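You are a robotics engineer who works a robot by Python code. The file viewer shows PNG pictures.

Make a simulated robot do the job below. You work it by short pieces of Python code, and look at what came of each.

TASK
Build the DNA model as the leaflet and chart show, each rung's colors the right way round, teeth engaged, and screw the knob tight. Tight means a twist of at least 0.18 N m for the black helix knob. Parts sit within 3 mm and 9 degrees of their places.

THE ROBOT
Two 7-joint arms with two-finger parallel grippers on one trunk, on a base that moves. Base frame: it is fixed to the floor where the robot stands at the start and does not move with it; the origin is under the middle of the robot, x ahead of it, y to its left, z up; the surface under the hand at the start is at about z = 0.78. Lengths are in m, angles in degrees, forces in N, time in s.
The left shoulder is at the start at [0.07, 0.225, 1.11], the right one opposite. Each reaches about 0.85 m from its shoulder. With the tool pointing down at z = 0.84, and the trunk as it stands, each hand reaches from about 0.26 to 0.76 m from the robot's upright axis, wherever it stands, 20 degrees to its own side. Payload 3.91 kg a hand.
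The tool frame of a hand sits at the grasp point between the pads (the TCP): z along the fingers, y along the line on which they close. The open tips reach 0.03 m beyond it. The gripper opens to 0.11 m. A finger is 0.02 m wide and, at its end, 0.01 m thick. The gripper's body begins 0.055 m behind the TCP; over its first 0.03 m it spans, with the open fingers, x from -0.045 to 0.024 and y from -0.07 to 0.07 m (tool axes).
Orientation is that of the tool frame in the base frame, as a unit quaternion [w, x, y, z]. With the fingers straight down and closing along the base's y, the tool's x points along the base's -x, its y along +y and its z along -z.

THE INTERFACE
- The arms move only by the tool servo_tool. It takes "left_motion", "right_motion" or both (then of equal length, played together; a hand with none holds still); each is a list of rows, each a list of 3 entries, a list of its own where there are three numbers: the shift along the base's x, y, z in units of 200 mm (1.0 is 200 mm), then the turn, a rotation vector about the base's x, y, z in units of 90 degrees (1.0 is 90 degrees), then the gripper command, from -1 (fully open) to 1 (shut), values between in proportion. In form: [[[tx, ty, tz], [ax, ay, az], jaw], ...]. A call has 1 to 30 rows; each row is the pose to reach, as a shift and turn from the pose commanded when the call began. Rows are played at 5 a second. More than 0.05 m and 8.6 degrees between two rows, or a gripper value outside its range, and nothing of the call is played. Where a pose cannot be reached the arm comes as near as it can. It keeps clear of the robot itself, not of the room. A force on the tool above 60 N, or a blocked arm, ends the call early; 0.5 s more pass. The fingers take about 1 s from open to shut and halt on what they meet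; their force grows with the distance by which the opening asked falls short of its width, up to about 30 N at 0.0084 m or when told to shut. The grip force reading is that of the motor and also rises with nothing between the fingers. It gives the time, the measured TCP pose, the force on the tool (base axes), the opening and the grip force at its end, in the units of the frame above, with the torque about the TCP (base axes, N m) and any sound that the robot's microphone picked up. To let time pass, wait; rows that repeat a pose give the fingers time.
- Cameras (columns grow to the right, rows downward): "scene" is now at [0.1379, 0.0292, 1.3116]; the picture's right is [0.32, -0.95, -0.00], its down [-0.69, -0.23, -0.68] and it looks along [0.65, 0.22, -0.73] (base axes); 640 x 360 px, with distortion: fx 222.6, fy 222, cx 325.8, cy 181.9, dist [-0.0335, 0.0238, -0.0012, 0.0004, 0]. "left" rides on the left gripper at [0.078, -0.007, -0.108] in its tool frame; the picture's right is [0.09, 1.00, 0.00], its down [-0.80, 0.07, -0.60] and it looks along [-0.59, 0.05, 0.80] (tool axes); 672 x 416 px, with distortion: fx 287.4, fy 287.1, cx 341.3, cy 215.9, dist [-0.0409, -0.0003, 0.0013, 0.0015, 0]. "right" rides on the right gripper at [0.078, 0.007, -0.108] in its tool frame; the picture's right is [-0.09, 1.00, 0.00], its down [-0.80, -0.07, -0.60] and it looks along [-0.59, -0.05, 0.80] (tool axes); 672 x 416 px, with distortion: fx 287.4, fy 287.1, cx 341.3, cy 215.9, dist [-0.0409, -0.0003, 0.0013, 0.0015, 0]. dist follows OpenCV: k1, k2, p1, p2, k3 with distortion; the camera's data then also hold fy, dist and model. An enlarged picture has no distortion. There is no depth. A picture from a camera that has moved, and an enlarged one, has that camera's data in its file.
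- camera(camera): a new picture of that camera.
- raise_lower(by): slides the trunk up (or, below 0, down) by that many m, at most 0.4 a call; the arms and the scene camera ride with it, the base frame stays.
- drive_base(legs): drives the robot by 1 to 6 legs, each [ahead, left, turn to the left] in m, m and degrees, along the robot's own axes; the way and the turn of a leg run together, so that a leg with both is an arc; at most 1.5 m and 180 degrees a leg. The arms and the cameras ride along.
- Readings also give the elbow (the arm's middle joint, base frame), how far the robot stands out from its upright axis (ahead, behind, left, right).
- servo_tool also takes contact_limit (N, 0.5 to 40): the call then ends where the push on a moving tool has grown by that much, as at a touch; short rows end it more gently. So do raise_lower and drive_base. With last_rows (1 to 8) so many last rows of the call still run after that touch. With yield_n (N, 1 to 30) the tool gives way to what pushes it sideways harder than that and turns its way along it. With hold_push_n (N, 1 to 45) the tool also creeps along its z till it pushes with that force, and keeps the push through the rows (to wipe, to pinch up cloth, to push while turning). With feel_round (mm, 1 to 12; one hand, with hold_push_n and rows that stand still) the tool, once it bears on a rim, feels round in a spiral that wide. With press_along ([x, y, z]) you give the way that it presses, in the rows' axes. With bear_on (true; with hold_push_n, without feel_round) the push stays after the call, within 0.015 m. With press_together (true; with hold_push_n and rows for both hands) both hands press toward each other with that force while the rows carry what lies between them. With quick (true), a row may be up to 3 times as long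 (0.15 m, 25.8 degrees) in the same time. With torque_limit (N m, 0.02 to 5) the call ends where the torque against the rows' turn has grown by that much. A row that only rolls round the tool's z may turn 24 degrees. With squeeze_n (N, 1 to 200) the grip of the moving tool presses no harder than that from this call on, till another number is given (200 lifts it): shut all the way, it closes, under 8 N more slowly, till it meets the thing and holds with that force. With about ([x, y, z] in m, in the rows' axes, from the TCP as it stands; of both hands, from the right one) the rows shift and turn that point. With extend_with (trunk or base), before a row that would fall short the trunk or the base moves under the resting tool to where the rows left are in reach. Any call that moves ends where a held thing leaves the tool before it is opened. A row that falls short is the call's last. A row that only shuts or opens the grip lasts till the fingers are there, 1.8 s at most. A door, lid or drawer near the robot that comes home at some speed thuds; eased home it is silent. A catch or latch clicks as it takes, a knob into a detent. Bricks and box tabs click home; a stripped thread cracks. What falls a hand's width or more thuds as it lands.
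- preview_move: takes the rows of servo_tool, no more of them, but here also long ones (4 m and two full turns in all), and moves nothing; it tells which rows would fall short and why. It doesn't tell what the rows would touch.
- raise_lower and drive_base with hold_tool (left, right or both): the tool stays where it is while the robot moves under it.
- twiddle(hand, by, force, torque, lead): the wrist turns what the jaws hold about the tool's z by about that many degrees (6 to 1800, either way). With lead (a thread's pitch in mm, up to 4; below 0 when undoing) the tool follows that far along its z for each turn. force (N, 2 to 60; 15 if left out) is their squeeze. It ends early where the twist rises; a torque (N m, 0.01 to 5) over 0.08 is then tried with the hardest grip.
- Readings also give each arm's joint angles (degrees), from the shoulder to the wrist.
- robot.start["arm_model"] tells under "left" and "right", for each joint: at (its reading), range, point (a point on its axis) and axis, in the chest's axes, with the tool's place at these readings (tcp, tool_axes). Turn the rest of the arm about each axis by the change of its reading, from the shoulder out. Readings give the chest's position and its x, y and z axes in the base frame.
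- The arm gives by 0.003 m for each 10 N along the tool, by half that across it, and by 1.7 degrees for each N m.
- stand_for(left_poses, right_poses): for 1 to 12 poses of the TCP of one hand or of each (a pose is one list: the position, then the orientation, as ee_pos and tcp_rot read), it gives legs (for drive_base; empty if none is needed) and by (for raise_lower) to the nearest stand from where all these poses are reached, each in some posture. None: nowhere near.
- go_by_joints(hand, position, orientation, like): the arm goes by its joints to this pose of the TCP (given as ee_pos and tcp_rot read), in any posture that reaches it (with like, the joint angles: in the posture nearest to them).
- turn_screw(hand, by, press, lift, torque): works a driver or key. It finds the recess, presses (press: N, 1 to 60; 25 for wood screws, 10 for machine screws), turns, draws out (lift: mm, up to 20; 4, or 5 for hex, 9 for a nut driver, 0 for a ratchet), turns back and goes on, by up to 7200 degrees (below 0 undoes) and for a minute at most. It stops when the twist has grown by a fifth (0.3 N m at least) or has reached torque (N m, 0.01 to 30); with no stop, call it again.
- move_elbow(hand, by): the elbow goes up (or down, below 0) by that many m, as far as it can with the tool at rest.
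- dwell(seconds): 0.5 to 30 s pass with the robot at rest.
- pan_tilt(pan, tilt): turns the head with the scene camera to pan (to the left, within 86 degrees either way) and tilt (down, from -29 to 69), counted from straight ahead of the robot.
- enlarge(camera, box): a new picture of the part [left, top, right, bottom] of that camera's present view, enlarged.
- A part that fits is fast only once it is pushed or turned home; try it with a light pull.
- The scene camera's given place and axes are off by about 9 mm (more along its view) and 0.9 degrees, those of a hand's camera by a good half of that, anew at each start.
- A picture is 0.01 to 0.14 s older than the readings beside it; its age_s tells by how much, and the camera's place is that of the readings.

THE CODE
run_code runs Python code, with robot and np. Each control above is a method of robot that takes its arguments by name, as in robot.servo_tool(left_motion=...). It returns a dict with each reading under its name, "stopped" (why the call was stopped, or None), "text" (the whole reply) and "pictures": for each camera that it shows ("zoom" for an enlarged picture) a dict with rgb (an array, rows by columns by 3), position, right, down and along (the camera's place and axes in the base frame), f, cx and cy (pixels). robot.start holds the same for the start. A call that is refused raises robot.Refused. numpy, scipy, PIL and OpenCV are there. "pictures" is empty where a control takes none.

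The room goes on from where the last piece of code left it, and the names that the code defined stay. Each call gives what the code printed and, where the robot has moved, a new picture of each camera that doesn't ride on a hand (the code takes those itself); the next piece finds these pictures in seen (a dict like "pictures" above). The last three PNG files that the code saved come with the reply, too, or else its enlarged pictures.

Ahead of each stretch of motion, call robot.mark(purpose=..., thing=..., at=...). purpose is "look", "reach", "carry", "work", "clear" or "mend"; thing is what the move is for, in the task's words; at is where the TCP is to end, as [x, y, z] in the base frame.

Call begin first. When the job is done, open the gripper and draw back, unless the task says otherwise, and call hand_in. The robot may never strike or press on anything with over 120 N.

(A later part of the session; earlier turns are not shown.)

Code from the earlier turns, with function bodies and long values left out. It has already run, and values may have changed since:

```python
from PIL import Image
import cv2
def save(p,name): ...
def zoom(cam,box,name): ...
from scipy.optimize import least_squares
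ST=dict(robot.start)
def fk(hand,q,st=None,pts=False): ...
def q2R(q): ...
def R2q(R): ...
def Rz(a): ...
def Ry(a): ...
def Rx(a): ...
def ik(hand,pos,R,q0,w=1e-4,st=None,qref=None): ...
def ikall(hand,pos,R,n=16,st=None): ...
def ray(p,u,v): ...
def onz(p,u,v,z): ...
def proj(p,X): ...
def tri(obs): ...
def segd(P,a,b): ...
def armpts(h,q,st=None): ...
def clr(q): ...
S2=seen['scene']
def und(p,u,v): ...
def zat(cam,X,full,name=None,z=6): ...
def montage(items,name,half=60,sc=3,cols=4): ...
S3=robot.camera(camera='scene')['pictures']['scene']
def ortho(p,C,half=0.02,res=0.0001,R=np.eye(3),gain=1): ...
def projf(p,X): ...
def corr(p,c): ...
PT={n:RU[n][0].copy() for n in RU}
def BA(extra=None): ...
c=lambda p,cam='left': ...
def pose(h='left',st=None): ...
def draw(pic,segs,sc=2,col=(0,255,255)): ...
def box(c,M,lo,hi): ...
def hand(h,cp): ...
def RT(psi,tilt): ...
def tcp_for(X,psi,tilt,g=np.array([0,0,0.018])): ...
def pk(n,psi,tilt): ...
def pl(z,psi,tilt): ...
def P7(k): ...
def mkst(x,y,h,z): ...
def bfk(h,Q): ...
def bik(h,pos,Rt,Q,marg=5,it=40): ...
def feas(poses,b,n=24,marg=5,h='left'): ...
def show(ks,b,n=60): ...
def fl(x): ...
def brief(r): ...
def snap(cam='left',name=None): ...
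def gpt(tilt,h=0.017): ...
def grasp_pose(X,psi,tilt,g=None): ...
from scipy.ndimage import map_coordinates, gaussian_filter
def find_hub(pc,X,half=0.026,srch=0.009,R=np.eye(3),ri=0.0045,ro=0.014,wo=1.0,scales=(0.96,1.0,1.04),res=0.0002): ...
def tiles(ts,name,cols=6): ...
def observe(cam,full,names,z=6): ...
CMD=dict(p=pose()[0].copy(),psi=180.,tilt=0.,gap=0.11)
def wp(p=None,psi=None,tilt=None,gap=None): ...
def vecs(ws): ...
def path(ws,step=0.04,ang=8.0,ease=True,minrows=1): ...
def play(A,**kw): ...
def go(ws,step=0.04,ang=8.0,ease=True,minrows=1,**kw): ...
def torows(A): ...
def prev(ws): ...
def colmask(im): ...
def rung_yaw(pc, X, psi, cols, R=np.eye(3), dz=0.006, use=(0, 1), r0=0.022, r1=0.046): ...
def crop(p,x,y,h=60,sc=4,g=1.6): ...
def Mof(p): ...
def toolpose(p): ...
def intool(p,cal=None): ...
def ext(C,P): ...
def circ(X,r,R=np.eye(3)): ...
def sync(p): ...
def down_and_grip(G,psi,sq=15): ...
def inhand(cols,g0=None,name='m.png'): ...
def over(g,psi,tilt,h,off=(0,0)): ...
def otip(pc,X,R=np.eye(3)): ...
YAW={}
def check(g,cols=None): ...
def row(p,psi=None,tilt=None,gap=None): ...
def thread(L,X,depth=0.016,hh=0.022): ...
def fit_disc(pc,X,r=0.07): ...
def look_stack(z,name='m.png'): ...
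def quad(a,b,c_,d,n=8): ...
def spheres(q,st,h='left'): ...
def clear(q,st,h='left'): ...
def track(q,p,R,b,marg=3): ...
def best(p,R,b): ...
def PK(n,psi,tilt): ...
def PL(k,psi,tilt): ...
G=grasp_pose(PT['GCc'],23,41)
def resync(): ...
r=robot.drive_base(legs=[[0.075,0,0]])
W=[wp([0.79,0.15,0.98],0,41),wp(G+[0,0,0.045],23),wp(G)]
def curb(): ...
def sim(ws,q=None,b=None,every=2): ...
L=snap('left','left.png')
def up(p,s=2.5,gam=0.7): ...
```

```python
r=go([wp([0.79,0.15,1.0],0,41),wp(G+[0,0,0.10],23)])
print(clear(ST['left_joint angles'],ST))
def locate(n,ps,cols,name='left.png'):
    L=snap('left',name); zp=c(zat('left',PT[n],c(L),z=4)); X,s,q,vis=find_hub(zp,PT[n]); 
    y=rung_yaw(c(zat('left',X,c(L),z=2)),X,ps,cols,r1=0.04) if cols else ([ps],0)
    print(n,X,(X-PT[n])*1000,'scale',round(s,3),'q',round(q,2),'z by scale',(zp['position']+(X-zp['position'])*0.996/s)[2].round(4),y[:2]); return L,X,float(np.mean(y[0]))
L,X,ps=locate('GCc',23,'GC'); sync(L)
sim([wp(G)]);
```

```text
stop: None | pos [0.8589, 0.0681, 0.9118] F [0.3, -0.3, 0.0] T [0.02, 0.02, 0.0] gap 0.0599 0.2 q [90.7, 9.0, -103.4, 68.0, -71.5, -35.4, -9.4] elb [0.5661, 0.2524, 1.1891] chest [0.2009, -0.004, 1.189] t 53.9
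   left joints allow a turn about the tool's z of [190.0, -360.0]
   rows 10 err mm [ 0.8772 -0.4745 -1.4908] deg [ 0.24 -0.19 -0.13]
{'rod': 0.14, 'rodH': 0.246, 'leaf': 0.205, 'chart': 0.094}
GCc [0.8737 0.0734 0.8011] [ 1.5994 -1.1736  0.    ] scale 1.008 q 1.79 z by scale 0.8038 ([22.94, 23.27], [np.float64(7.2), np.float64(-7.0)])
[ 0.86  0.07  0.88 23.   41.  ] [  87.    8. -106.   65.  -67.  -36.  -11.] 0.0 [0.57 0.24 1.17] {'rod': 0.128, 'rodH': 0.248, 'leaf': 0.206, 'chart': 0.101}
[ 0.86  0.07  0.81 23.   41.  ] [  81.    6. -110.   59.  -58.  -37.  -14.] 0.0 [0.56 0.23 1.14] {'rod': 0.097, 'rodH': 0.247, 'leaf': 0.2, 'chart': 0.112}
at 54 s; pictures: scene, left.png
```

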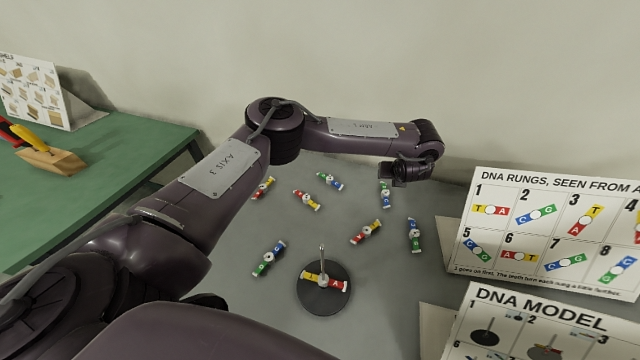

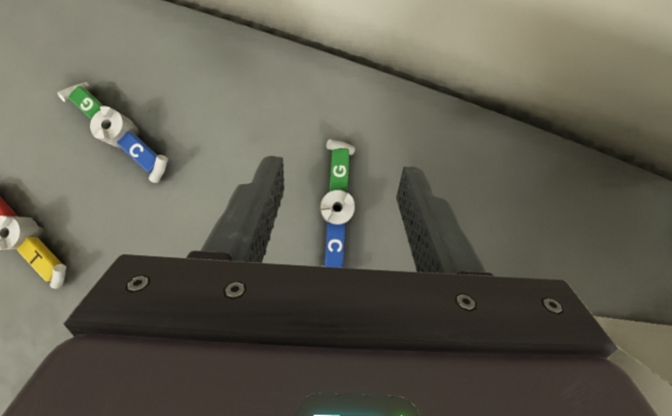

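```python
X[2]=0.8013; G=grasp_pose(X,ps,41)
robot.mark(purpose='reach',thing='rung 2 (G-C)',at=fl(G))
r=down_and_grip(G,ps,28)
L,g,y=inhand('GC'); print(gpt(41), clear(ST['left_joint angles'],ST))
sync(L)
q=sim([wp(CMD['p']+[0,0,0.05]),wp([0.78,0.14,1.03],-10),wp([0.67,0.155,1.06],-43)])
```

```text
stop: None | pos [0.858, 0.0669, 0.8142] F [0.1, -0.2, 0.5] T [-0.05, 0.02, -0.01] gap 0.027 30.3 q [81.3, 5.4, -109.2, 59.5, -59.2, -37.9, -14.3] elb [0.5617, 0.2347, 1.1388] chest [0.2008, -0.0037, 1.189] t 56.9
   left joints allow a turn about the tool's z of [180.0, -340.0]
   rows 8 err mm [-1.6332 -0.4751  0.6981] deg [ 0.44  0.11 -0.27]
hub [0.8722 0.0744 0.8016] scale 0.9788 by scale [0.8728 0.0745 0.7986] in tool [0.0025 0.     0.0223] yaw ([np.float64(23.1), np.float64(23.09)], [np.float64(7.3), np.float64(-6.9)]) tool psi 22.79 tcp [0.8576 0.068  0.8138]
[0.0035 0.     0.0192] {'rod': 0.096, 'rodH': 0.245, 'leaf': 0.197, 'chart': 0.11}
[ 0.86  0.07  0.85 23.1  41.  ] [  85.    7. -107.   63.  -64.  -37.  -12.] 0.0 [0.57 0.24 1.16] {'rod': 0.116, 'rodH': 0.247, 'leaf': 0.203, 'chart': 0.106}
[ 0.85  0.08  0.93 17.52 41.  ] [  92.   17. -103.   78.  -70.  -35.  -13.] 0.0 [0.56 0.29 1.2 ] {'rod': 0.16, 'rodH': 0.233, 'leaf': 0.213, 'chart': 0.118}
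[ 0.81  0.12  0.99  4.04 41.  ] [ 100.   33. -100.   97.  -68.  -30.  -25.] 0.0 [0.53 0.37 1.23] {'rod': 0.185, 'rodH': 0.214, 'leaf': 0.249, 'chart': 0.17}
[  0.78   0.14   1.03 -11.64  41.  ] [105.  49. -98. 111. -63. -21. -43.] 0.0 [0.47 0.43 1.24] {'rod': 0.183, 'rodH': 0.181, 'leaf': 0.257, 'chart': 0.228}
[  0.73   0.15   1.05 -27.32  41.  ] [107.  61. -96. 121. -59. -11. -58.] 0.0 [0.42 0.47 1.23] {'rod': 0.17, 'rodH': 0.141, 'leaf': 0.264, 'chart': 0.284}
[  0.67   0.16   1.06 -43.    41.  ] [108.  72. -94. 129. -57.   1. -72.] 0.0 [0.37 0.5  1.22] {'rod': 0.15, 'rodH': 0.104, 'leaf': 0.266, 'chart': 0.339}
at 57 s; pictures: scene, m.png
```

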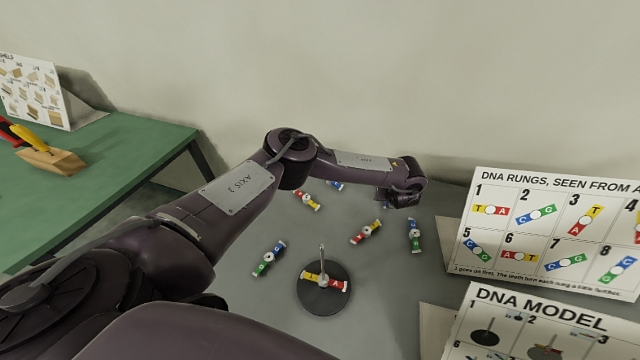

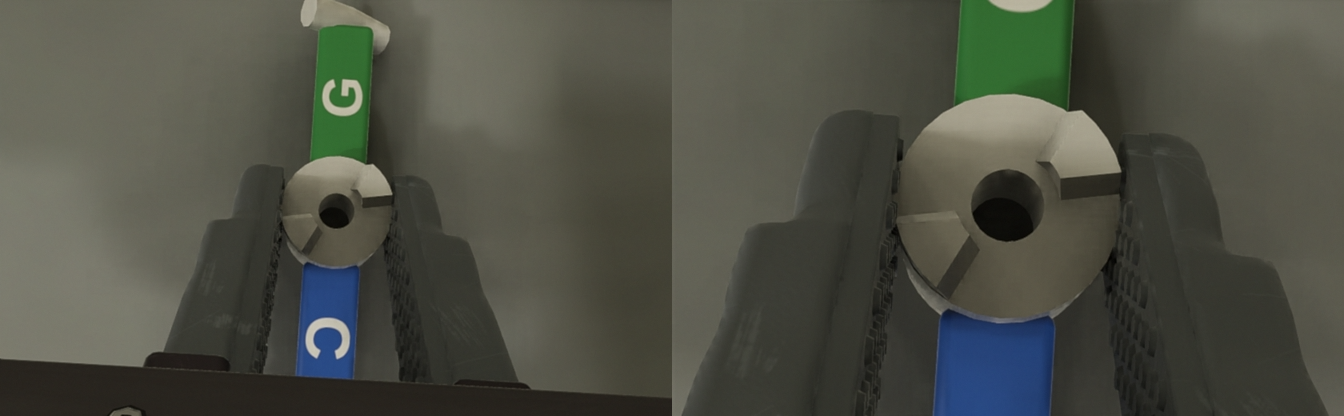

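```python
psi=-43; g=gpt(41)
robot.mark(purpose='carry',thing='rung 2 (G-C)',at=fl(PL(2,psi,41)[0]))
W=[wp(CMD['p']+[0,0,0.05]),wp([0.79,0.08,1.01],0),wp([0.645,0.075,1.075],psi)]
if prev(W):
    r=go(W)
    r=robot.drive_base(legs=[[-0.118,0.11,0]]); ST.update(r); brief(r); resync(); print(CMD, r['robot x, y, heading'])
    L,g2,y=inhand('GC',g)
    zt=c(zat('left',PT['tip'],c(L))); S=snap('scene'); zsc=c(zat('scene',PT['tip'],c(S,'scene')),'scene')
    tiles([otip(zt,PT['tip']),otip(zsc,PT['tip'])],'z1.png')
```

```text
11 every row is in reach
stop: None | pos [0.6455, 0.0739, 1.0749] F [-0.8, -0.6, -0.1] T [0.0, 0.01, -0.01] gap 0.027 30.0 q [105.9, 57.3, -86.1, 132.4, -62.8, -5.0, -55.0] elb [0.4368, 0.4645, 1.2376] chest [0.199, -0.0028, 1.1898] t 59.9
   left joints allow a turn about the tool's z of [120.0, -230.0]
   rows 13 err mm [ 0.5 -1.1 -0.1] deg [ 0.24  0.21 -0.32]
stop: None | pos [0.5282, 0.1824, 1.076] F [1.0, 0.3, 0.1] T [-0.01, 0.01, 0.03] gap 0.027 30.0 q [105.9, 57.4, -86.1, 132.5, -62.6, -5.3, -55.0] elb [0.3212, 0.578, 1.2415] chest [0.0812, 0.1074, 1.1886] t 61.9
{'p': array([0.5284, 0.1832, 1.0756]), 'psi': np.float64(-43.35206256894697), 'tilt': np.float64(41.0), 'gap': np.float64(0.0)} [0.0785, 0.1085, -0.2]
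hub [0.5402 0.1732 1.0629] scale 0.9823 by scale [0.5405 0.1728 1.0605] in tool [0.0027 0.     0.0218] yaw ([np.float64(-42.98), np.float64(-45.37)], [np.float64(7.1), np.float64(-4.8)]) tool psi -43.35 tcp [0.5287 0.184  1.0751]
at 62 s; pictures: scene, m.png, z1.png
```

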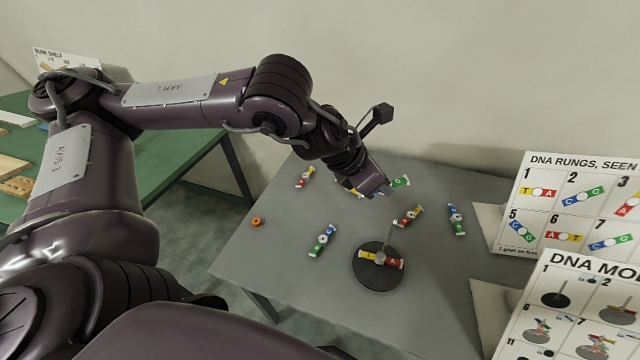

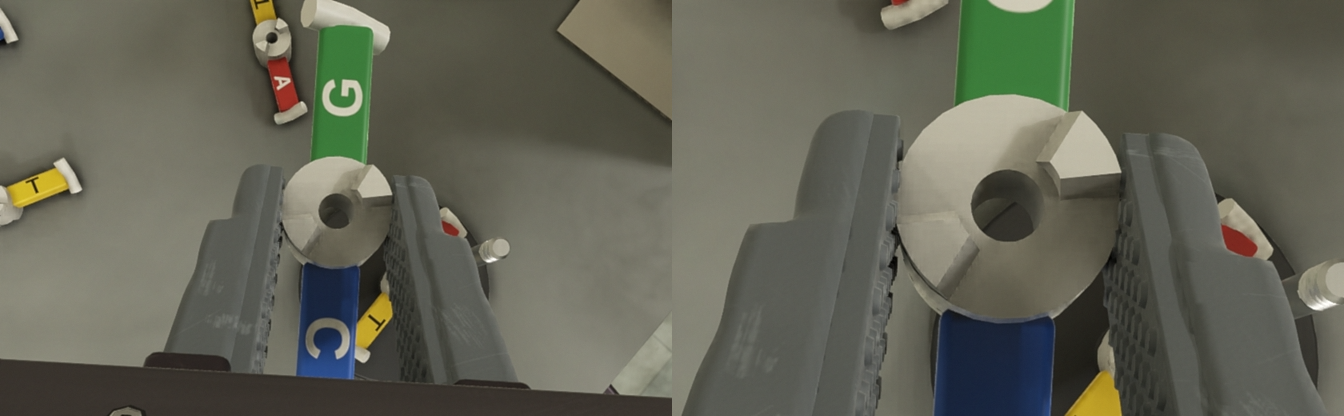

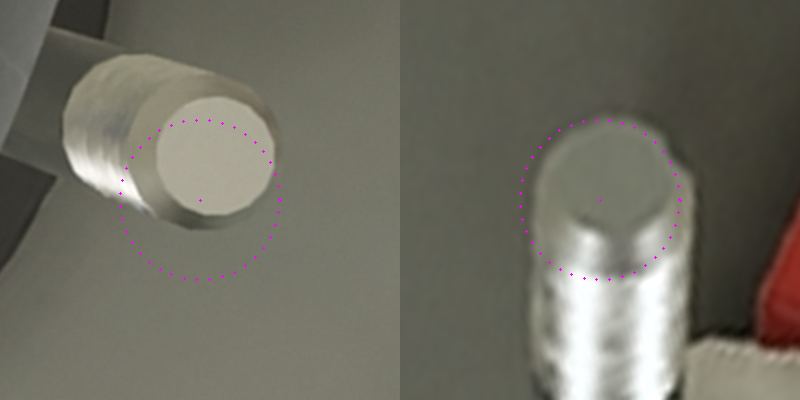

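```python
def fit_circ(pc,X,r,sign,band=0.0007,res=0.00004,mask=None,fixr=False):
    im=ortho(pc,X,r+band+0.001,res); n=im.shape[0]; gg=np.log(gaussian_filter(im.astype(float).mean(2),2)+12); pts=[]
    for a_ in np.linspace(0,2*np.pi,144,endpoint=False):
        if mask is not None and not mask(np.array(X)+r*np.array([np.cos(a_),np.sin(a_),0])): continue
        rr=np.arange(r-band,r+band,res/2); pr=map_coordinates(gg,[(n-1)/2-rr*np.cos(a_)/res,(n-1)/2-rr*np.sin(a_)/res],order=1)
        dd=np.gradient(np.exp(pr)); dd=np.abs(dd) if sign==0 else dd*sign; k=dd.argmax()
        if 1<k<len(rr)-2 and dd[k]>0.12: pts.append((rr[k]*np.cos(a_),rr[k]*np.sin(a_),min(dd[k],1.0)))
    pts=np.array(pts)
    s=least_squares(lambda x:np.r_[(np.hypot(pts[:,0]*1e3-x[0],pts[:,1]*1e3-x[1])-x[2])*np.sqrt(pts[:,2]),np.full(100,x[2]-r*1e3)*(3 if fixr else 0)],[0,0,r*1e3],loss='cauchy',f_scale=0.04)
    return np.array(X)+[s.x[0]/1e3,s.x[1]/1e3,0],s.x[2],int((np.abs(s.fun[:len(pts)])<0.06).sum())
def hubfit(L,g,ro=0.01397):
    P,R=toolpose(L); X=P+R@g; zp=c(zat('left',X,c(L),z=5))
    X=find_hub(zp,X,half=0.02,res=0.0001,srch=0.004)[0]
    Xi,ri,ni=fit_circ(zp,X,0.0045,1); Xo,r_,no=fit_circ(zp,X,0.014,0)
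    Xs=zp['position']+(Xi-zp['position'])*ro*1e3/r_
    print('hub',Xs,'ri',round(ri,2),ni,'ro',round(r_,2),no,'io',((Xi-Xo)*1e3).round(2),'g',R.T@(Xs-P)); return Xs,R.T@(Xs-P),zp
X,g,zp=hubfit(L,g)
T_,r_,n_=fit_circ(zt,np.array([0.5007,0.1287,1.013]),0.003,0,band=0.0005); print(T_,r_,n_)
sync(L); E=CMD['p']+(T_+[0,0,0.022+0.003]-X)
r=go([wp(E+[0.004,0.008,0.008]),wp(E,-43)],step=0.03)
def check(g):
    L=snap('left'); X,g2,zp=hubfit(L,g)
    C=np.r_[X[:2],PT['tip'][2]]; im=ortho(zp,C,0.008,0.00002,gain=1.5)
    for rr in (3,4.5):
        for a in np.linspace(0,6.283,48): cv2.circle(im,(int(round(399.5+rr*50*np.cos(a))),int(round(399.5+rr*50*np.sin(a)))),1,(255,0,255),-1)
    cv2.circle(im,(400,400),2,(255,0,255),-1)
    S=snap('scene'); zs=zat('scene',PT['tip']+[0,0,0.005],c(S,'scene'))
    print('hub minus tip mm',(X-PT['tip'])*1000)
    Image.fromarray(np.hstack([im,np.vstack([zp['rgb'],cv2.resize(np.asarray(zs['rgb']),(zp['rgb'].shape[1],800-zp['rgb'].shape[0]))])])).save('m.png'); return L,X,zp
L,X,zp=check(g)
```

```text
hub [0.5404 0.1731 1.0617] ri 4.46 129 ro 13.84 56 io [0.03 0.01 0.  ] g [ 0.0032 -0.0001  0.0206]
[0.5007 0.1287 1.013 ] 2.954855722502691 144
stop: None | pos [0.4883, 0.1394, 1.051] F [1.0, -0.4, -0.3] T [0.03, 0.02, 0.02] gap 0.027 30.8 q [104.3, 48.5, -86.9, 138.0, -64.2, -13.9, -43.1] elb [0.3558, 0.5455, 1.2436] chest [0.0812, 0.1073, 1.189] t 63.1
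   left joints allow a turn about the tool's z of [130.0, -220.0]
   rows 4 err mm [-0.6953 -0.2256 -0.4481] deg [ 0.02  0.07 -0.23]
hub [0.4986 0.1288 1.0391] ri 4.5 125 ro 13.98 60 io [0.03 0.   0.  ] g [ 0.0033 -0.0001  0.0206]
hub minus tip mm [ 0.1394 -0.7402 26.1038]
at 63 s; pictures: scene, m.png
```

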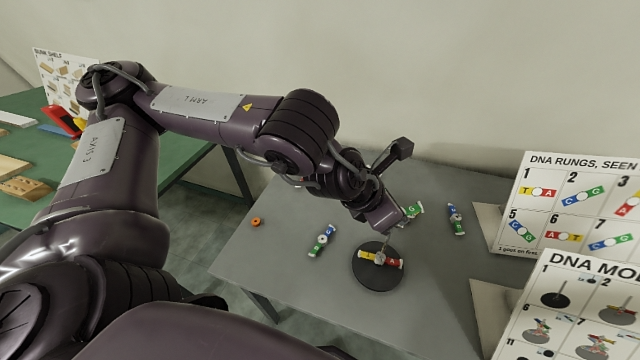

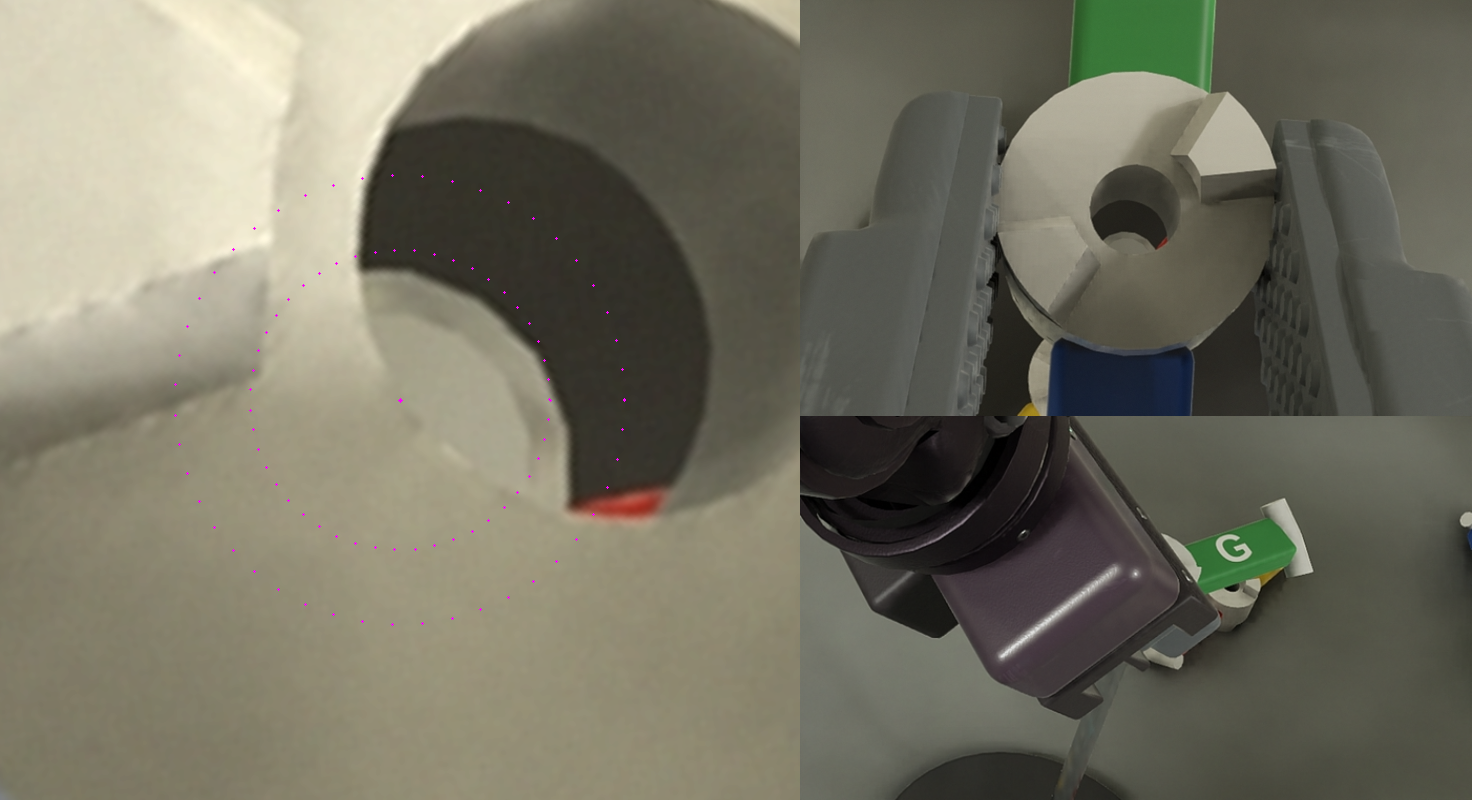

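```python
def thread(L,X,d,depth=0.012,hh=0.022):
    sync(L); P=CMD['p']; h=X[2]-PT['tip'][2]-hh; d=np.r_[d,0]*1e-3
    A=np.array([row(P+d-[0,0,z]) for z in [max(h-0.003,0),max(h-0.002,0.0003),h,h+0.003,h+0.007,h+depth]])
    return play(A,contact_limit=6)
r=thread(L,X,(-1.05,0.4)); L,X,zp=check(g)
```

```text
stop: None | pos [0.487, 0.1395, 1.0356] F [-0.2, 0.3, -0.8] T [0.03, 0.03, -0.02] gap 0.027 30.2 q [102.3, 48.5, -88.4, 138.2, -63.2, -16.9, -44.0] elb [0.3601, 0.5485, 1.2343] chest [0.0811, 0.1073, 1.189] t 64.8
   left joints allow a turn about the tool's z of [130.0, -220.0]
   rows 6 err mm [ 1.146  -0.5345 -0.7387] deg [0.06 0.09 0.05]
hub [0.4989 0.1295 1.0236] ri 4.51 95 ro 13.97 57 io [0.02 0.01 0.  ] g [ 0.0032 -0.0001  0.0206]
hub minus tip mm [ 0.4434  0.045  10.6366]
at 65 s; pictures: scene, m.png
```

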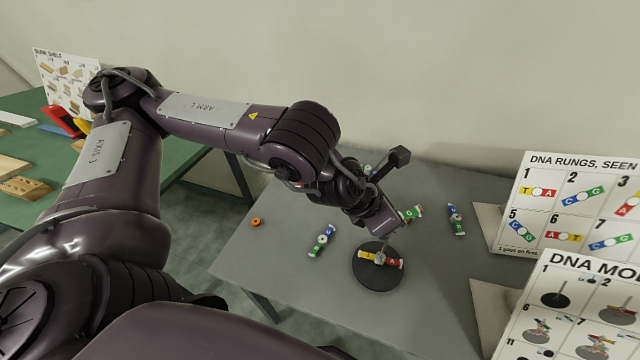

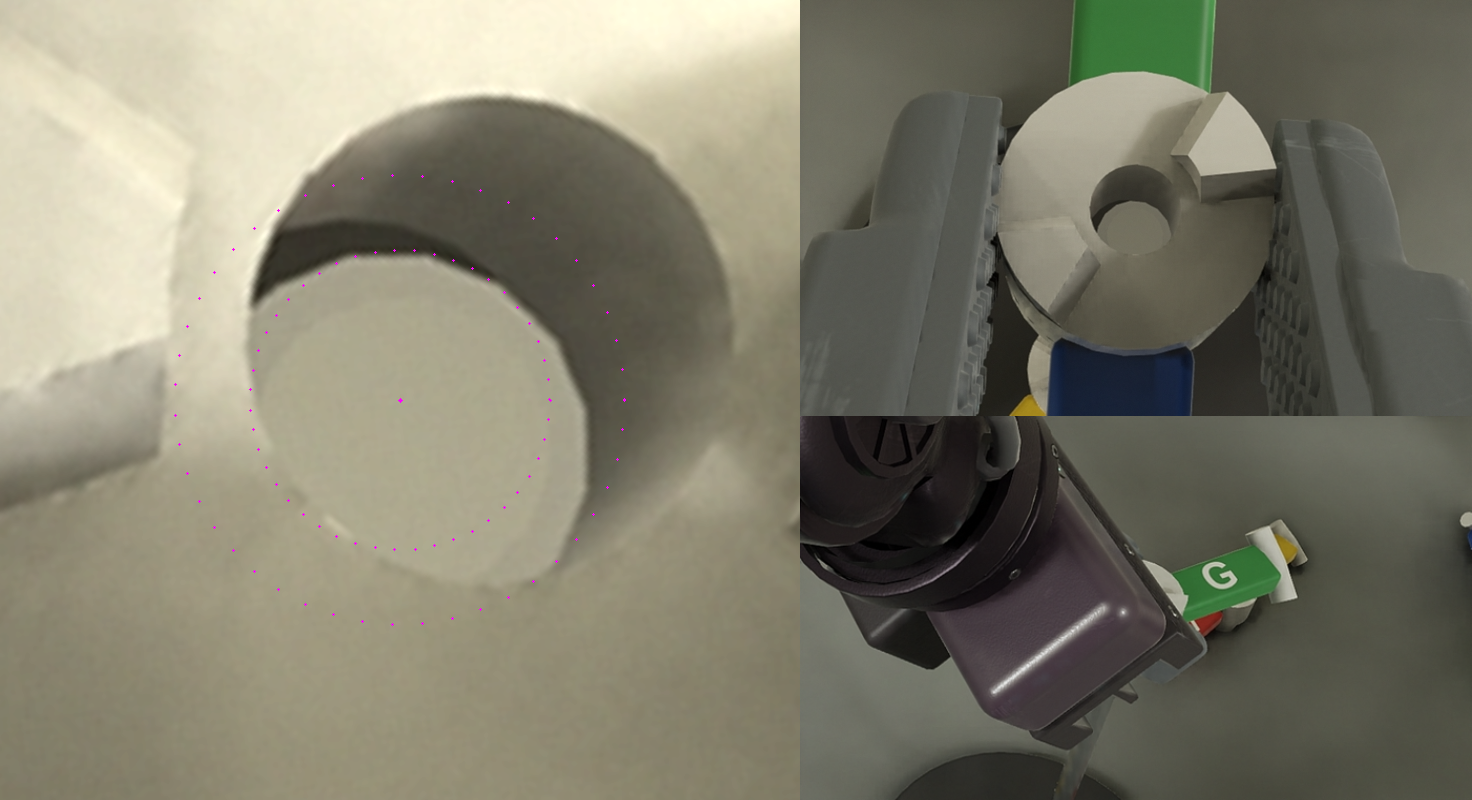

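```python
def slide(L,X,d,ztop,lim=6):
    sync(L); P=CMD['p'].copy(); d=np.r_[d,0]*1e-3; D=X[2]-ztop
    n=max(1,int(np.ceil((D-0.018)/0.02)))
    zs=[0.0005,0.002,0.004,0.007]+list(np.linspace(0.012,D-0.006,n+1))+[D-0.003,D-0.0015,D,D+0.001,D+0.002,D+0.003]
    return play(np.array([row(P+d-[0,0,z]) for z in zs]),contact_limit=lim)
r=slide(L,X,(-0.8,0),0.8142+0.044)
L,a,b=look_stack(0.85)
```

```text
stop: stopped in row 6 (left hand): the force on the tool changed by as much as was asked; the commanded pose now lies on the row's line, as far along as the tool got | pos [0.4875, 0.1384, 1.0304] F [0.0, -0.2, 0.7] T [-0.06, -0.01, -0.01] gap 0.027 29.9 q [101.2, 48.6, -88.8, 138.3, -62.7, -18.4, -44.7] elb [0.3575, 0.5499, 1.2302] chest [0.081, 0.1073, 1.1889] t 66.5
   left joints allow a turn about the tool's z of [130.0, -220.0]
   stopped in row 6 (left hand) the force on the tool changed by as much as was asked; the commanded pose now lies on the row's line, as far along as the tool got
   rows 19 err mm [  1.1378  -1.8936 161.7443] deg [ 0.05 -0.13  0.22]
tool [0.4878 0.1391 1.0312] hub by tool [0.4997 0.1284 1.0178]
at 67 s; pictures: scene, m.png
```

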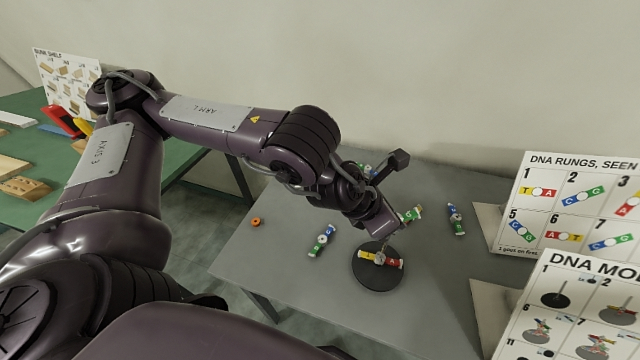

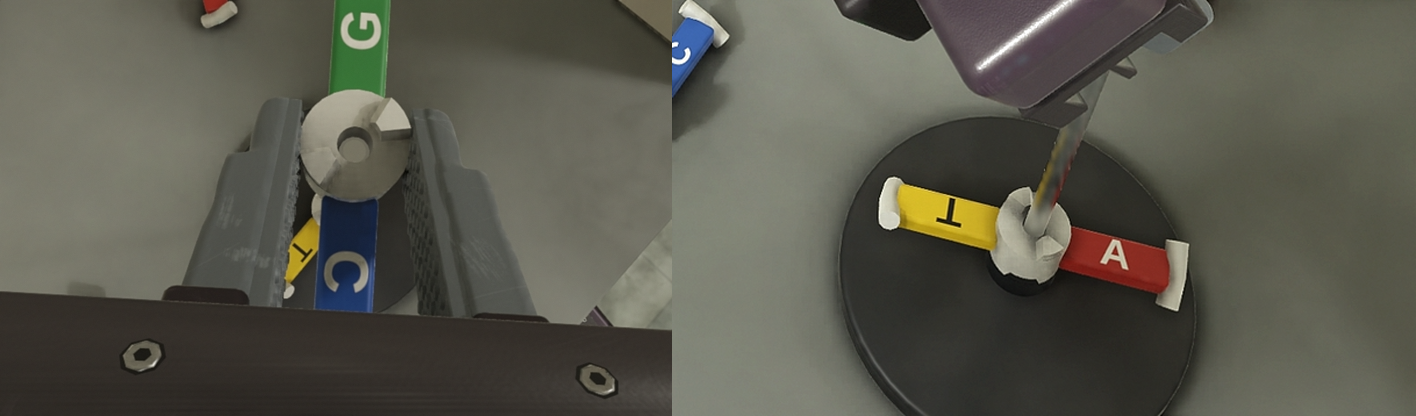

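```python
L,X,zp=check(g)
```

```text
hub [0.4997 0.1284 1.0179] ri 4.51 108 ro 13.98 60 io [0. 0. 0.] g [ 0.0033 -0.0001  0.0206]
hub minus tip mm [ 1.1719 -1.1236  4.8904]
at 67 s; pictures: m.png
```

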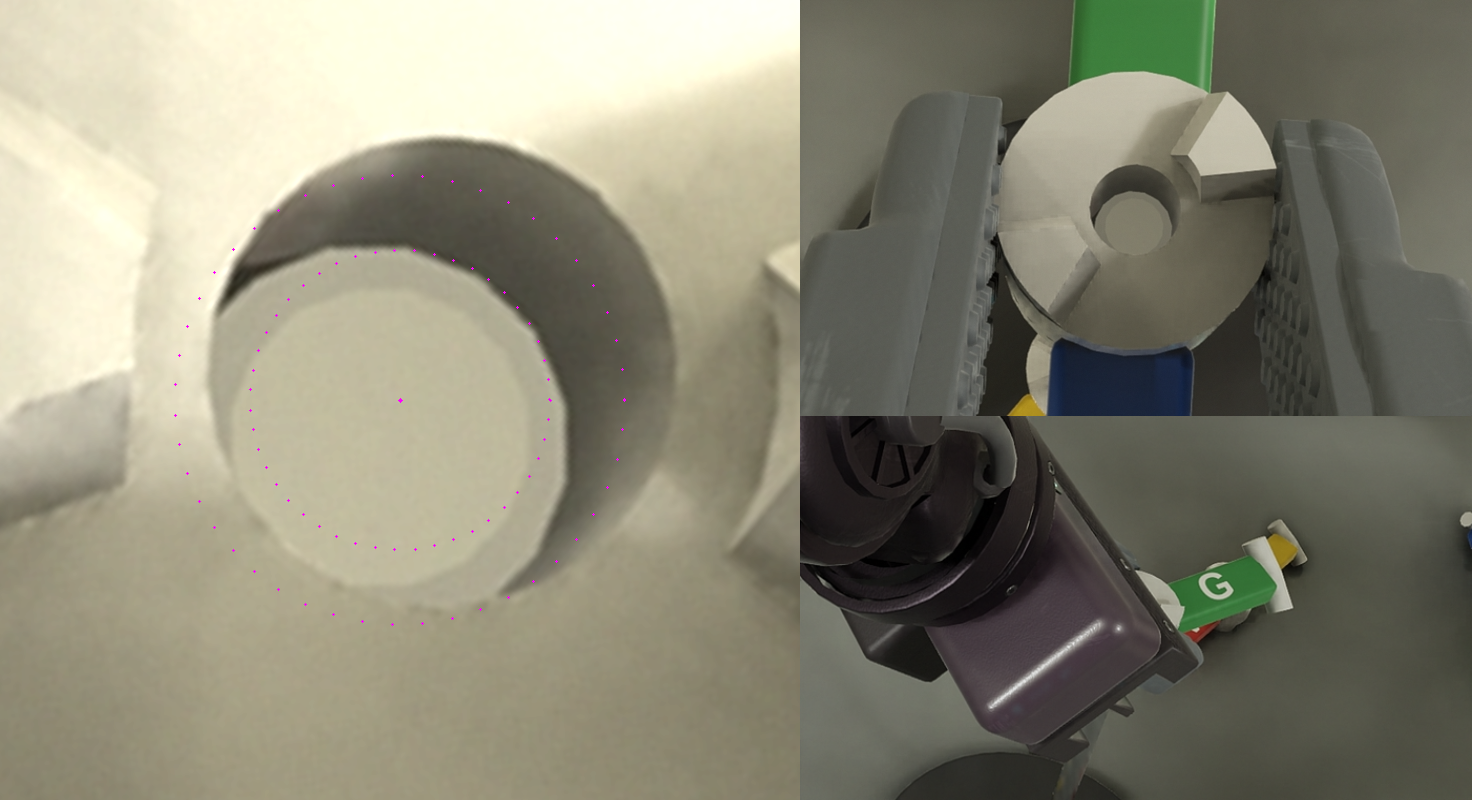

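```python
PT['tip'][2]=1.011
def slide(L,X,d,ztop,lim=6,pre=(0.0005,0.002,0.004,0.007)):
    sync(L); P=CMD['p'].copy(); d=np.r_[d,0]*1e-3; D=X[2]-ztop
    n=max(1,int(np.ceil((D-0.018)/0.02)))
    zs=list(pre)+list(np.linspace(0.012,D-0.006,n+1))+[D-0.003,D-0.0015,D,D+0.001,D+0.002,D+0.003]
    return play(np.array([row(P+d-[0,0,z]) for z in zs]),contact_limit=lim)
r=slide(L,X,(-0.8,0.15),0.8142+0.044,pre=(-0.0005,0,0.0015,0.005))
L,a,b=look_stack(0.85)
```

```text
stop: None | pos [0.4863, 0.14, 0.8694] F [1.3, 1.4, 3.6] T [0.05, -0.03, 0.01] gap 0.027 30.1 q [77.9, 50.0, -106.4, 129.6, -30.1, -39.6, -79.1] elb [0.3535, 0.5525, 1.1391] chest [0.0809, 0.1075, 1.1892] t 74.7
   left joints allow a turn about the tool's z of [110.0, -320.0]
   rows 19 err mm [-0.7042  0.722   0.8505] deg [-0.11 -0.34  0.07]
tool [0.4863 0.1397 0.8706] hub by tool [0.4982 0.1289 0.8572]
at 75 s; pictures: scene, m.png
```

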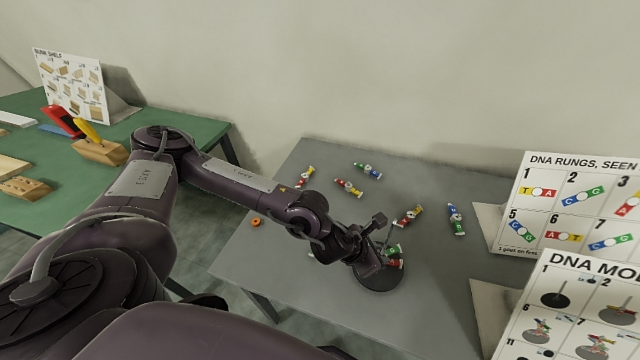

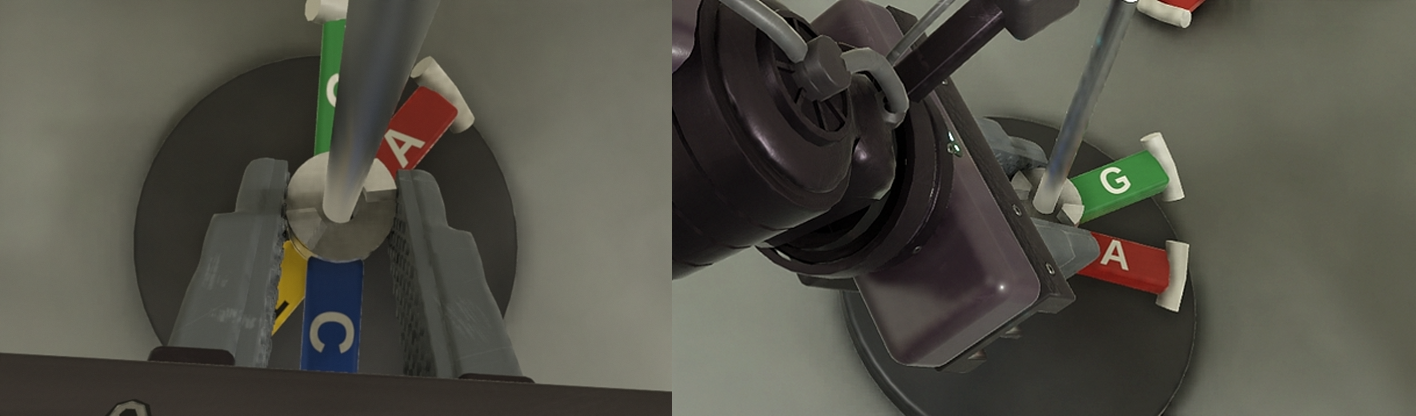

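```python
def release(L,thing,extra=0.0):
    sync(L); P=CMD['p'].copy(); back=-Rz(CMD['psi'])[:,0]
    E=P+back*0.035+[0,0,0.034]
    robot.mark(purpose='clear',thing=thing,at=fl(E))
    A=np.array([row(P,gap=0.06),row(P+back*0.008+[0,0,0.010],gap=0.06),row(E,gap=0.06)])
    return play(A)
r=release(L,'rung 2 (G-C)')
G=grasp_pose(PT['ATb'],-1,40)
W=[wp([0.455,0.24,0.93],-36),wp([0.60,0.43,0.92],-10),wp(G+[0,0,0.05],-1,40)]
robot.mark(purpose='reach',thing='rung 3 (T-A)',at=fl(G))
if prev(W+[wp(G)]):
    r=go(W); L,X,ps=locate('ATb',-1,'TA')
    S=snap('scene'); b=c(zat('scene',PT['boss']+[0,0,0.03],c(S,'scene'),'z1.png'),'scene')
    print(rung_yaw(b,PT['boss']+[0,0,0.044],-43,'GC')[:2])
```

```text
stop: None | pos [0.4593, 0.1643, 0.9012] F [0.2, -0.3, 0.6] T [0.01, -0.03, 0.01] gap 0.0597 0.1 q [81.2, 57.9, -104.5, 138.5, -36.2, -38.4, -75.2] elb [0.3219, 0.5764, 1.1567] chest [0.0812, 0.1083, 1.1887] t 76.7
   left joints allow a turn about the tool's z of [100.0, -250.0]
   rows 3 err mm [-1.379   0.7661 -3.3819] deg [ 0.05 -0.13  0.22]
13 every row is in reach
stop: None | pos [0.6877, 0.4831, 0.8596] F [0.4, -1.2, 0.2] T [-0.01, 0.02, 0.03] gap 0.0597 0.1 q [18.0, 46.4, -8.9, 90.4, -52.3, -39.6, -109.9] elb [0.2335, 0.5483, 0.9958] chest [0.0817, 0.1092, 1.1896] t 81.9
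   left joints allow a turn about the tool's z of [80.0, -220.0]
   rows 13 err mm [-0.7659 -0.4586 -3.9194] deg [0.21 0.12 0.1 ]
ATb [0.7051 0.4824 0.8011] [ 1.6356 -0.9104  0.    ] scale 1.014 q 1.63 z by scale 0.8044 ([1.36, 0.77], [np.float64(7.9), np.float64(-7.6)])
([-42.75, -42.28], [np.float64(5.3), np.float64(-10.7)])
at 82 s; pictures: scene, left.png, z1.png
```

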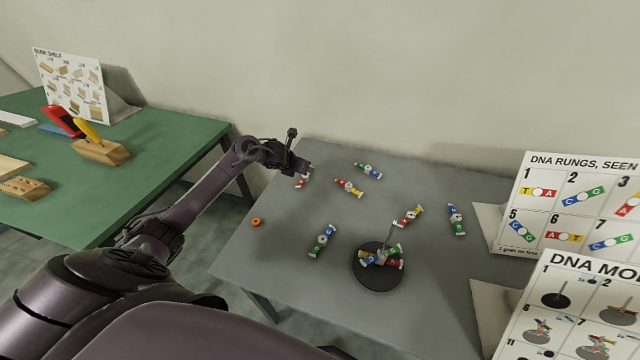

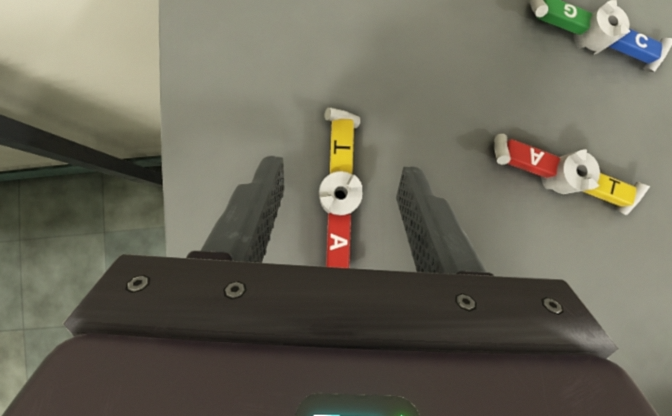

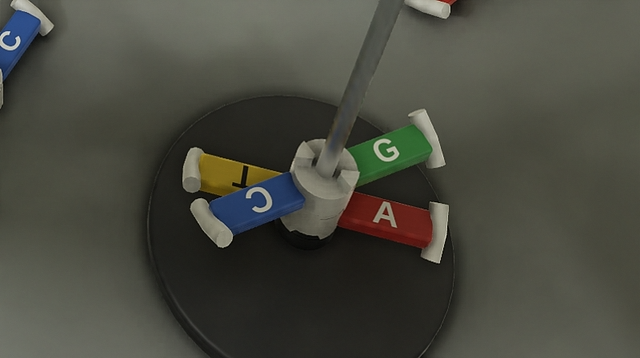

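```python
zoom('scene',[0,60,240,220],'z1.png')
sync(L); X[2]=0.8013; G=grasp_pose(X,ps,40)
robot.mark(purpose='reach',thing='rung 3 (T-A)',at=fl(G))
r=down_and_grip(G,ps,28)
L,g,y=inhand('TA'); X,g,zp=hubfit(L,gpt(40)); sync(L)
psi=-7; E=over(g,psi,40,0.022,(-0.005,0.055))
W=[wp(CMD['p']+[0,0,0.05]),wp([0.59,0.33,1.03],-3),wp(E,psi)]
prev(W+[wp(over(g,psi,40,0.003)),wp(PL(3,psi,40)[0])])
```

```text
stop: None | pos [0.6902, 0.4807, 0.8143] F [0.7, -0.3, 0.9] T [0.0, -0.01, -0.03] gap 0.0272 29.9 q [15.4, 44.2, -12.3, 86.7, -42.0, -38.6, -115.7] elb [0.2258, 0.5407, 0.9851] chest [0.082, 0.1081, 1.1876] t 84.1
   left joints allow a turn about the tool's z of [80.0, -190.0]
   rows 5 err mm [ 0.0982 -1.4092  0.5908] deg [ 0.01 -0.13 -0.09]
hub [0.7052 0.4831 0.8018] scale 0.9833 by scale [0.7057 0.483  0.7995] in tool [0.0023 0.     0.0212] yaw ([np.float64(-0.15), np.float64(1.02)], [np.float64(8.4), np.float64(-7.9)]) tool psi 0.9 tcp [0.6902 0.4828 0.8142]
hub [0.7053 0.4831 0.801 ] ri 4.47 134 ro 13.89 61 io [-0.    0.02  0.  ] g [ 0.003  -0.0001  0.0198]
18 every row is in reach
at 84 s; pictures: scene, z1.png, m.png
```

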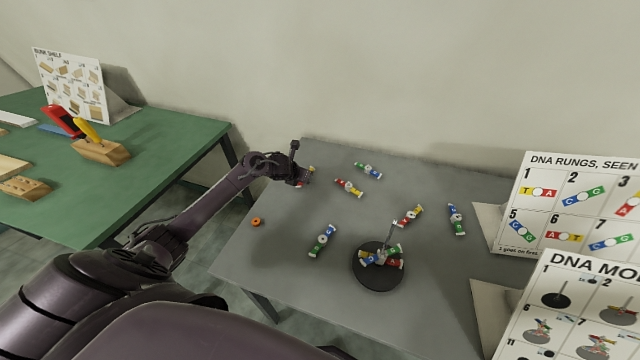

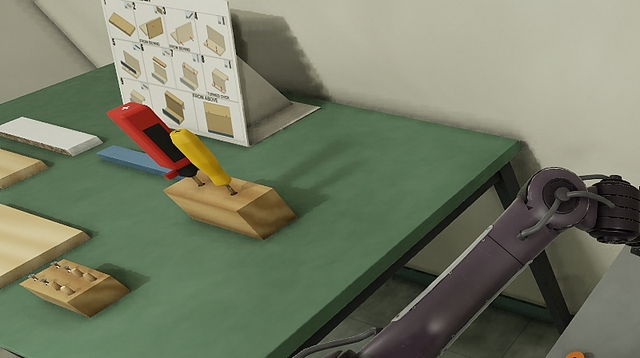

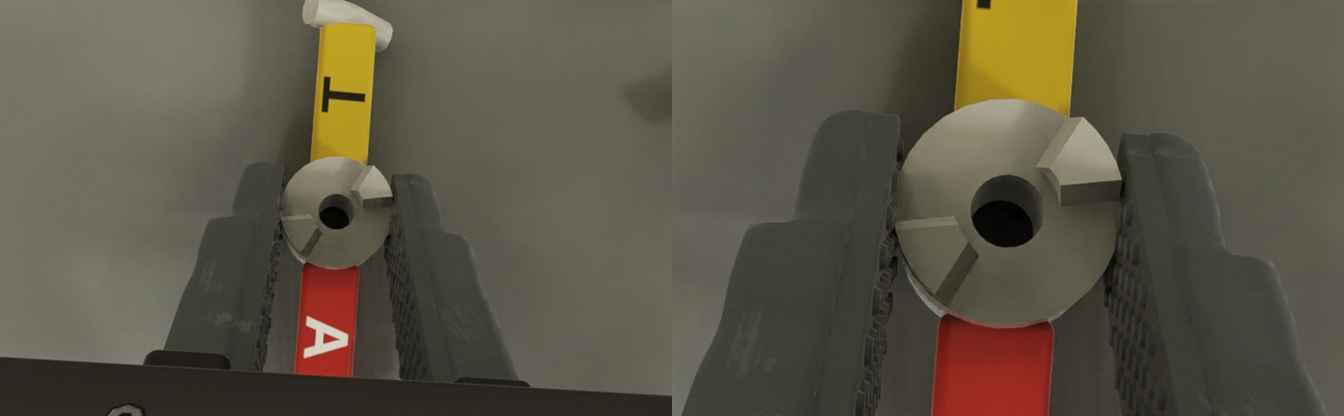

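```python
PT['tip'][:2]=[0.4984,0.1291]
def check(g):
    L=snap('left'); X,g2,zp=hubfit(L,g); res=0.00002
    C=np.r_[X[:2],PT['tip'][2]]; im=ortho(zp,C,0.008,res); o=zp['position']
    def to_plane(Q): 
        k=(C[2]-o[2])/(Q[2]-o[2]); return (o+(Q-o)*k-C)[:2]*1e3,k
    hc,k=to_plane(X); lo,k2=to_plane(C-[0,0,0.001])
    gg=gaussian_filter(im.astype(float).mean(2),2.5); gv,gu=np.gradient(gg)
    a=np.linspace(0,2*np.pi,96,endpoint=False); ca,sa=np.cos(a),np.sin(a)
    U,V=[x.ravel()[:,None] for x in np.meshgrid(np.arange(-3,3.01,0.06),np.arange(-3,3.01,0.06))]; tot=0
    for off,rr,w in [((0,0),2.98,1.0),(lo,3.93*k2,1.0)]:
        x=U+off[0]+rr*ca; y=V+off[1]+rr*sa; m=np.hypot(x-hc[0],y-hc[1])<4.5*k-0.3
        co=[399.5-x*50,399.5-y*50]; g1=map_coordinates(gv,co,order=1); g2_=map_coordinates(gu,co,order=1)
        tot=tot+w*(np.tanh(np.maximum(np.abs(g1*ca+g2_*sa)-2*np.abs(-g1*sa+g2_*ca),0)/0.6)*m).sum(1)
    j=tot.argmax(); d=np.array([U[j,0],V[j,0]])
    im=np.clip(im*1.4,0,255).astype(np.uint8)
    for cc,rr,col in (((0,0),4.5,(255,0,255)),(d,3,(0,255,0)),(d+lo,3.93*k2,(0,255,0))):
        for t_ in a[::2]: cv2.circle(im,(int(round(399.5-50*(cc[1]+rr*np.sin(t_)))),int(round(399.5-50*(cc[0]+rr*np.cos(t_))))),2,col,-1)
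    cv2.circle(im,(400,400),3,(255,0,255),-1)
    print('hub minus tip mm',(X-PT['tip'])*1000,'| rod offset in hole',d.round(2),'score',round(tot[j],1))
    Image.fromarray(np.hstack([cv2.resize(im,(416,416),interpolation=cv2.INTER_AREA),cv2.resize(np.asarray(zp['rgb']),(672,416))])).save('m.png'); return L,X,d
W=[wp(CMD['p']+[0,0,0.05]),wp([0.59,0.33,1.02],-3),wp(over(g,psi,40,0.020,(0,0.04)),psi),wp(over(g,psi,40,0.005))]
robot.mark(purpose='carry',thing='rung 3 (T-A)',at=fl(PL(3,psi,40)[0]))
r=go(W); L,X,d=check(g)
```

```text
stop: None | pos [0.4831, 0.1292, 1.0516] F [0.8, -0.1, -0.1] T [0.0, 0.01, 0.01] gap 0.0272 30.2 q [130.7, 17.1, -104.1, 134.4, -75.3, -11.2, 20.5] elb [0.3747, 0.4034, 1.3789] chest [0.0826, 0.1072, 1.1885] t 88.0
   left joints allow a turn about the tool's z of [200.0, -150.0]
   rows 16 err mm [-0.4325 -1.625   0.3675] deg [-0.07 -0.06  0.14]
hub [0.4982 0.1287 1.0377] ri 4.49 67 ro 13.97 64 io [0.03 0.03 0.  ] g [ 0.003  -0.0001  0.0198]
hub minus tip mm [-0.1981 -0.4041 26.6862] | rod offset in hole [0.72 0.36] score 60.6
at 88 s; pictures: scene, m.png
```

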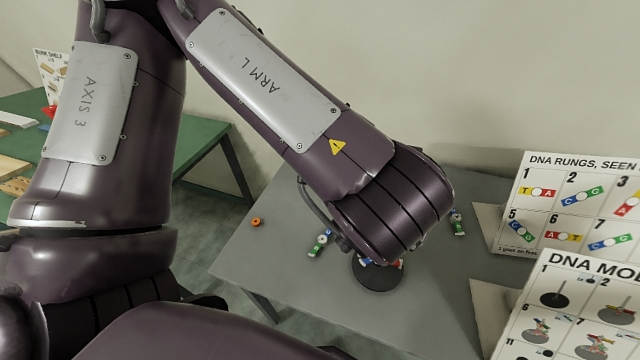

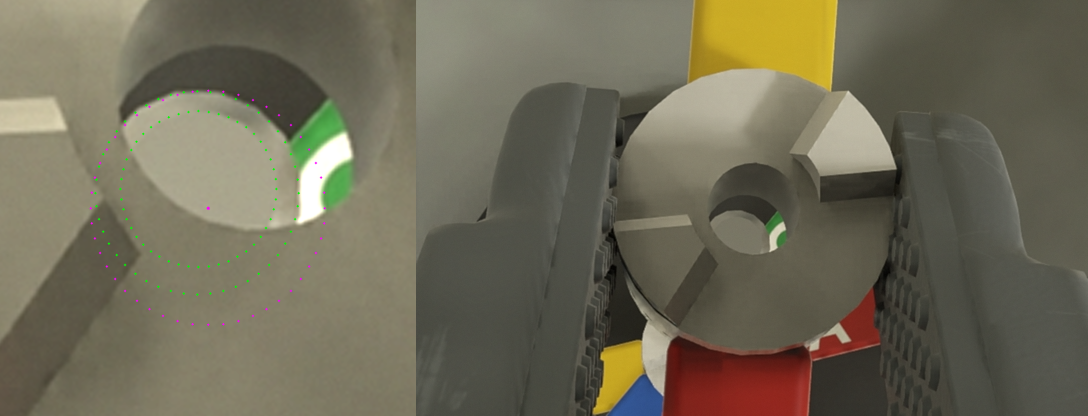

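```python
r=thread(L,X,d,depth=0.0125); L,X,d=check(g)
```

```text
stop: None | pos [0.4831, 0.1298, 1.0323] F [-0.5, 0.7, 0.1] T [0.02, 0.0, 0.0] gap 0.0272 30.3 q [132.3, 14.7, -108.7, 134.7, -71.2, -13.1, 22.2] elb [0.3729, 0.3886, 1.3841] chest [0.0819, 0.1058, 1.1884] t 89.6
   left joints allow a turn about the tool's z of [200.0, -150.0]
   rows 6 err mm [-0.8565 -0.9775 -1.379 ] deg [-0.07 -0.06  0.14]
hub [0.4979 0.1304 1.0209] ri 4.51 66 ro 13.97 60 io [0.   0.03 0.  ] g [ 0.003  -0.0001  0.0197]
hub minus tip mm [-0.5464  1.2972  9.891 ] | rod offset in hole [0.3  0.42] score 86.9
at 90 s; pictures: scene, m.png
```

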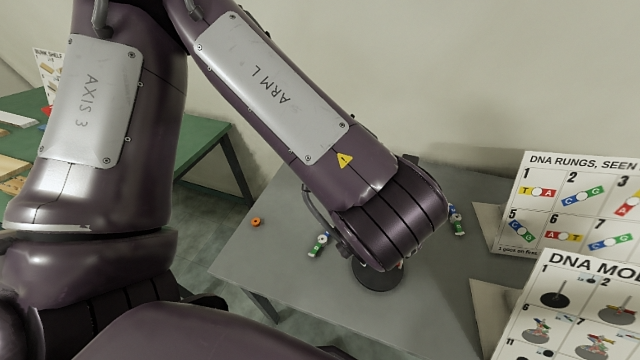

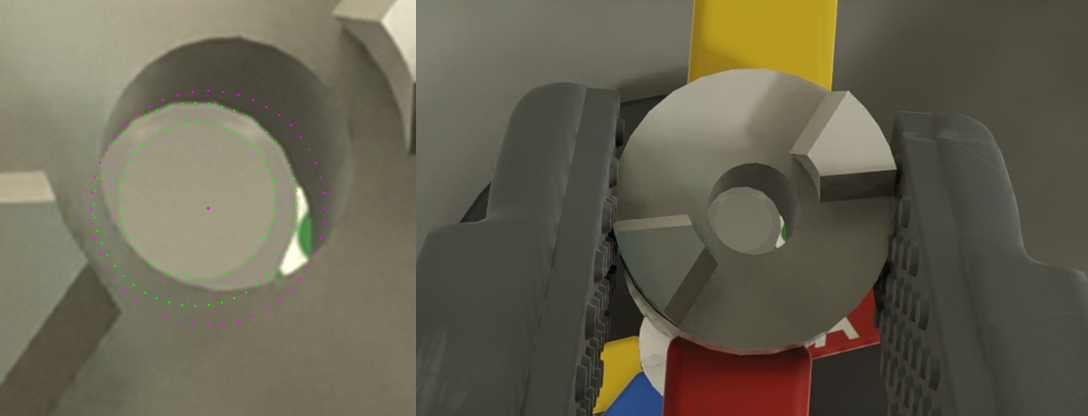

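```python
def ztop(k): return 0.8135+0.022*k
r=slide(L,X,(0.35,0.7),ztop(3),pre=(0.0005,0.002,0.0035,0.007))
L,a,b=look_stack(0.87)
```

```text
stop: stopped in row 5 (left hand): the force on the tool changed by as much as was asked; the commanded pose now lies on the row's line, as far along as the tool got | pos [0.4853, 0.1303, 1.0307] F [-1.3, -0.2, -1.4] T [-0.03, 0.03, 0.01] gap 0.0272 29.9 q [131.8, 14.8, -109.1, 134.5, -71.0, -13.7, 21.8] elb [0.3743, 0.3946, 1.3833] chest [0.0815, 0.1058, 1.1883] t 91.1
   left joints allow a turn about the tool's z of [200.0, -150.0]
   stopped in row 5 (left hand) the force on the tool changed by as much as was asked; the commanded pose now lies on the row's line, as far along as the tool got
   rows 18 err mm [  2.015   -2.5429 141.0343] deg [-0.02  0.05  0.03]
tool [0.4848 0.1309 1.0311] hub by tool [0.4996 0.1291 1.0179]
at 91 s; pictures: scene, m.png
```

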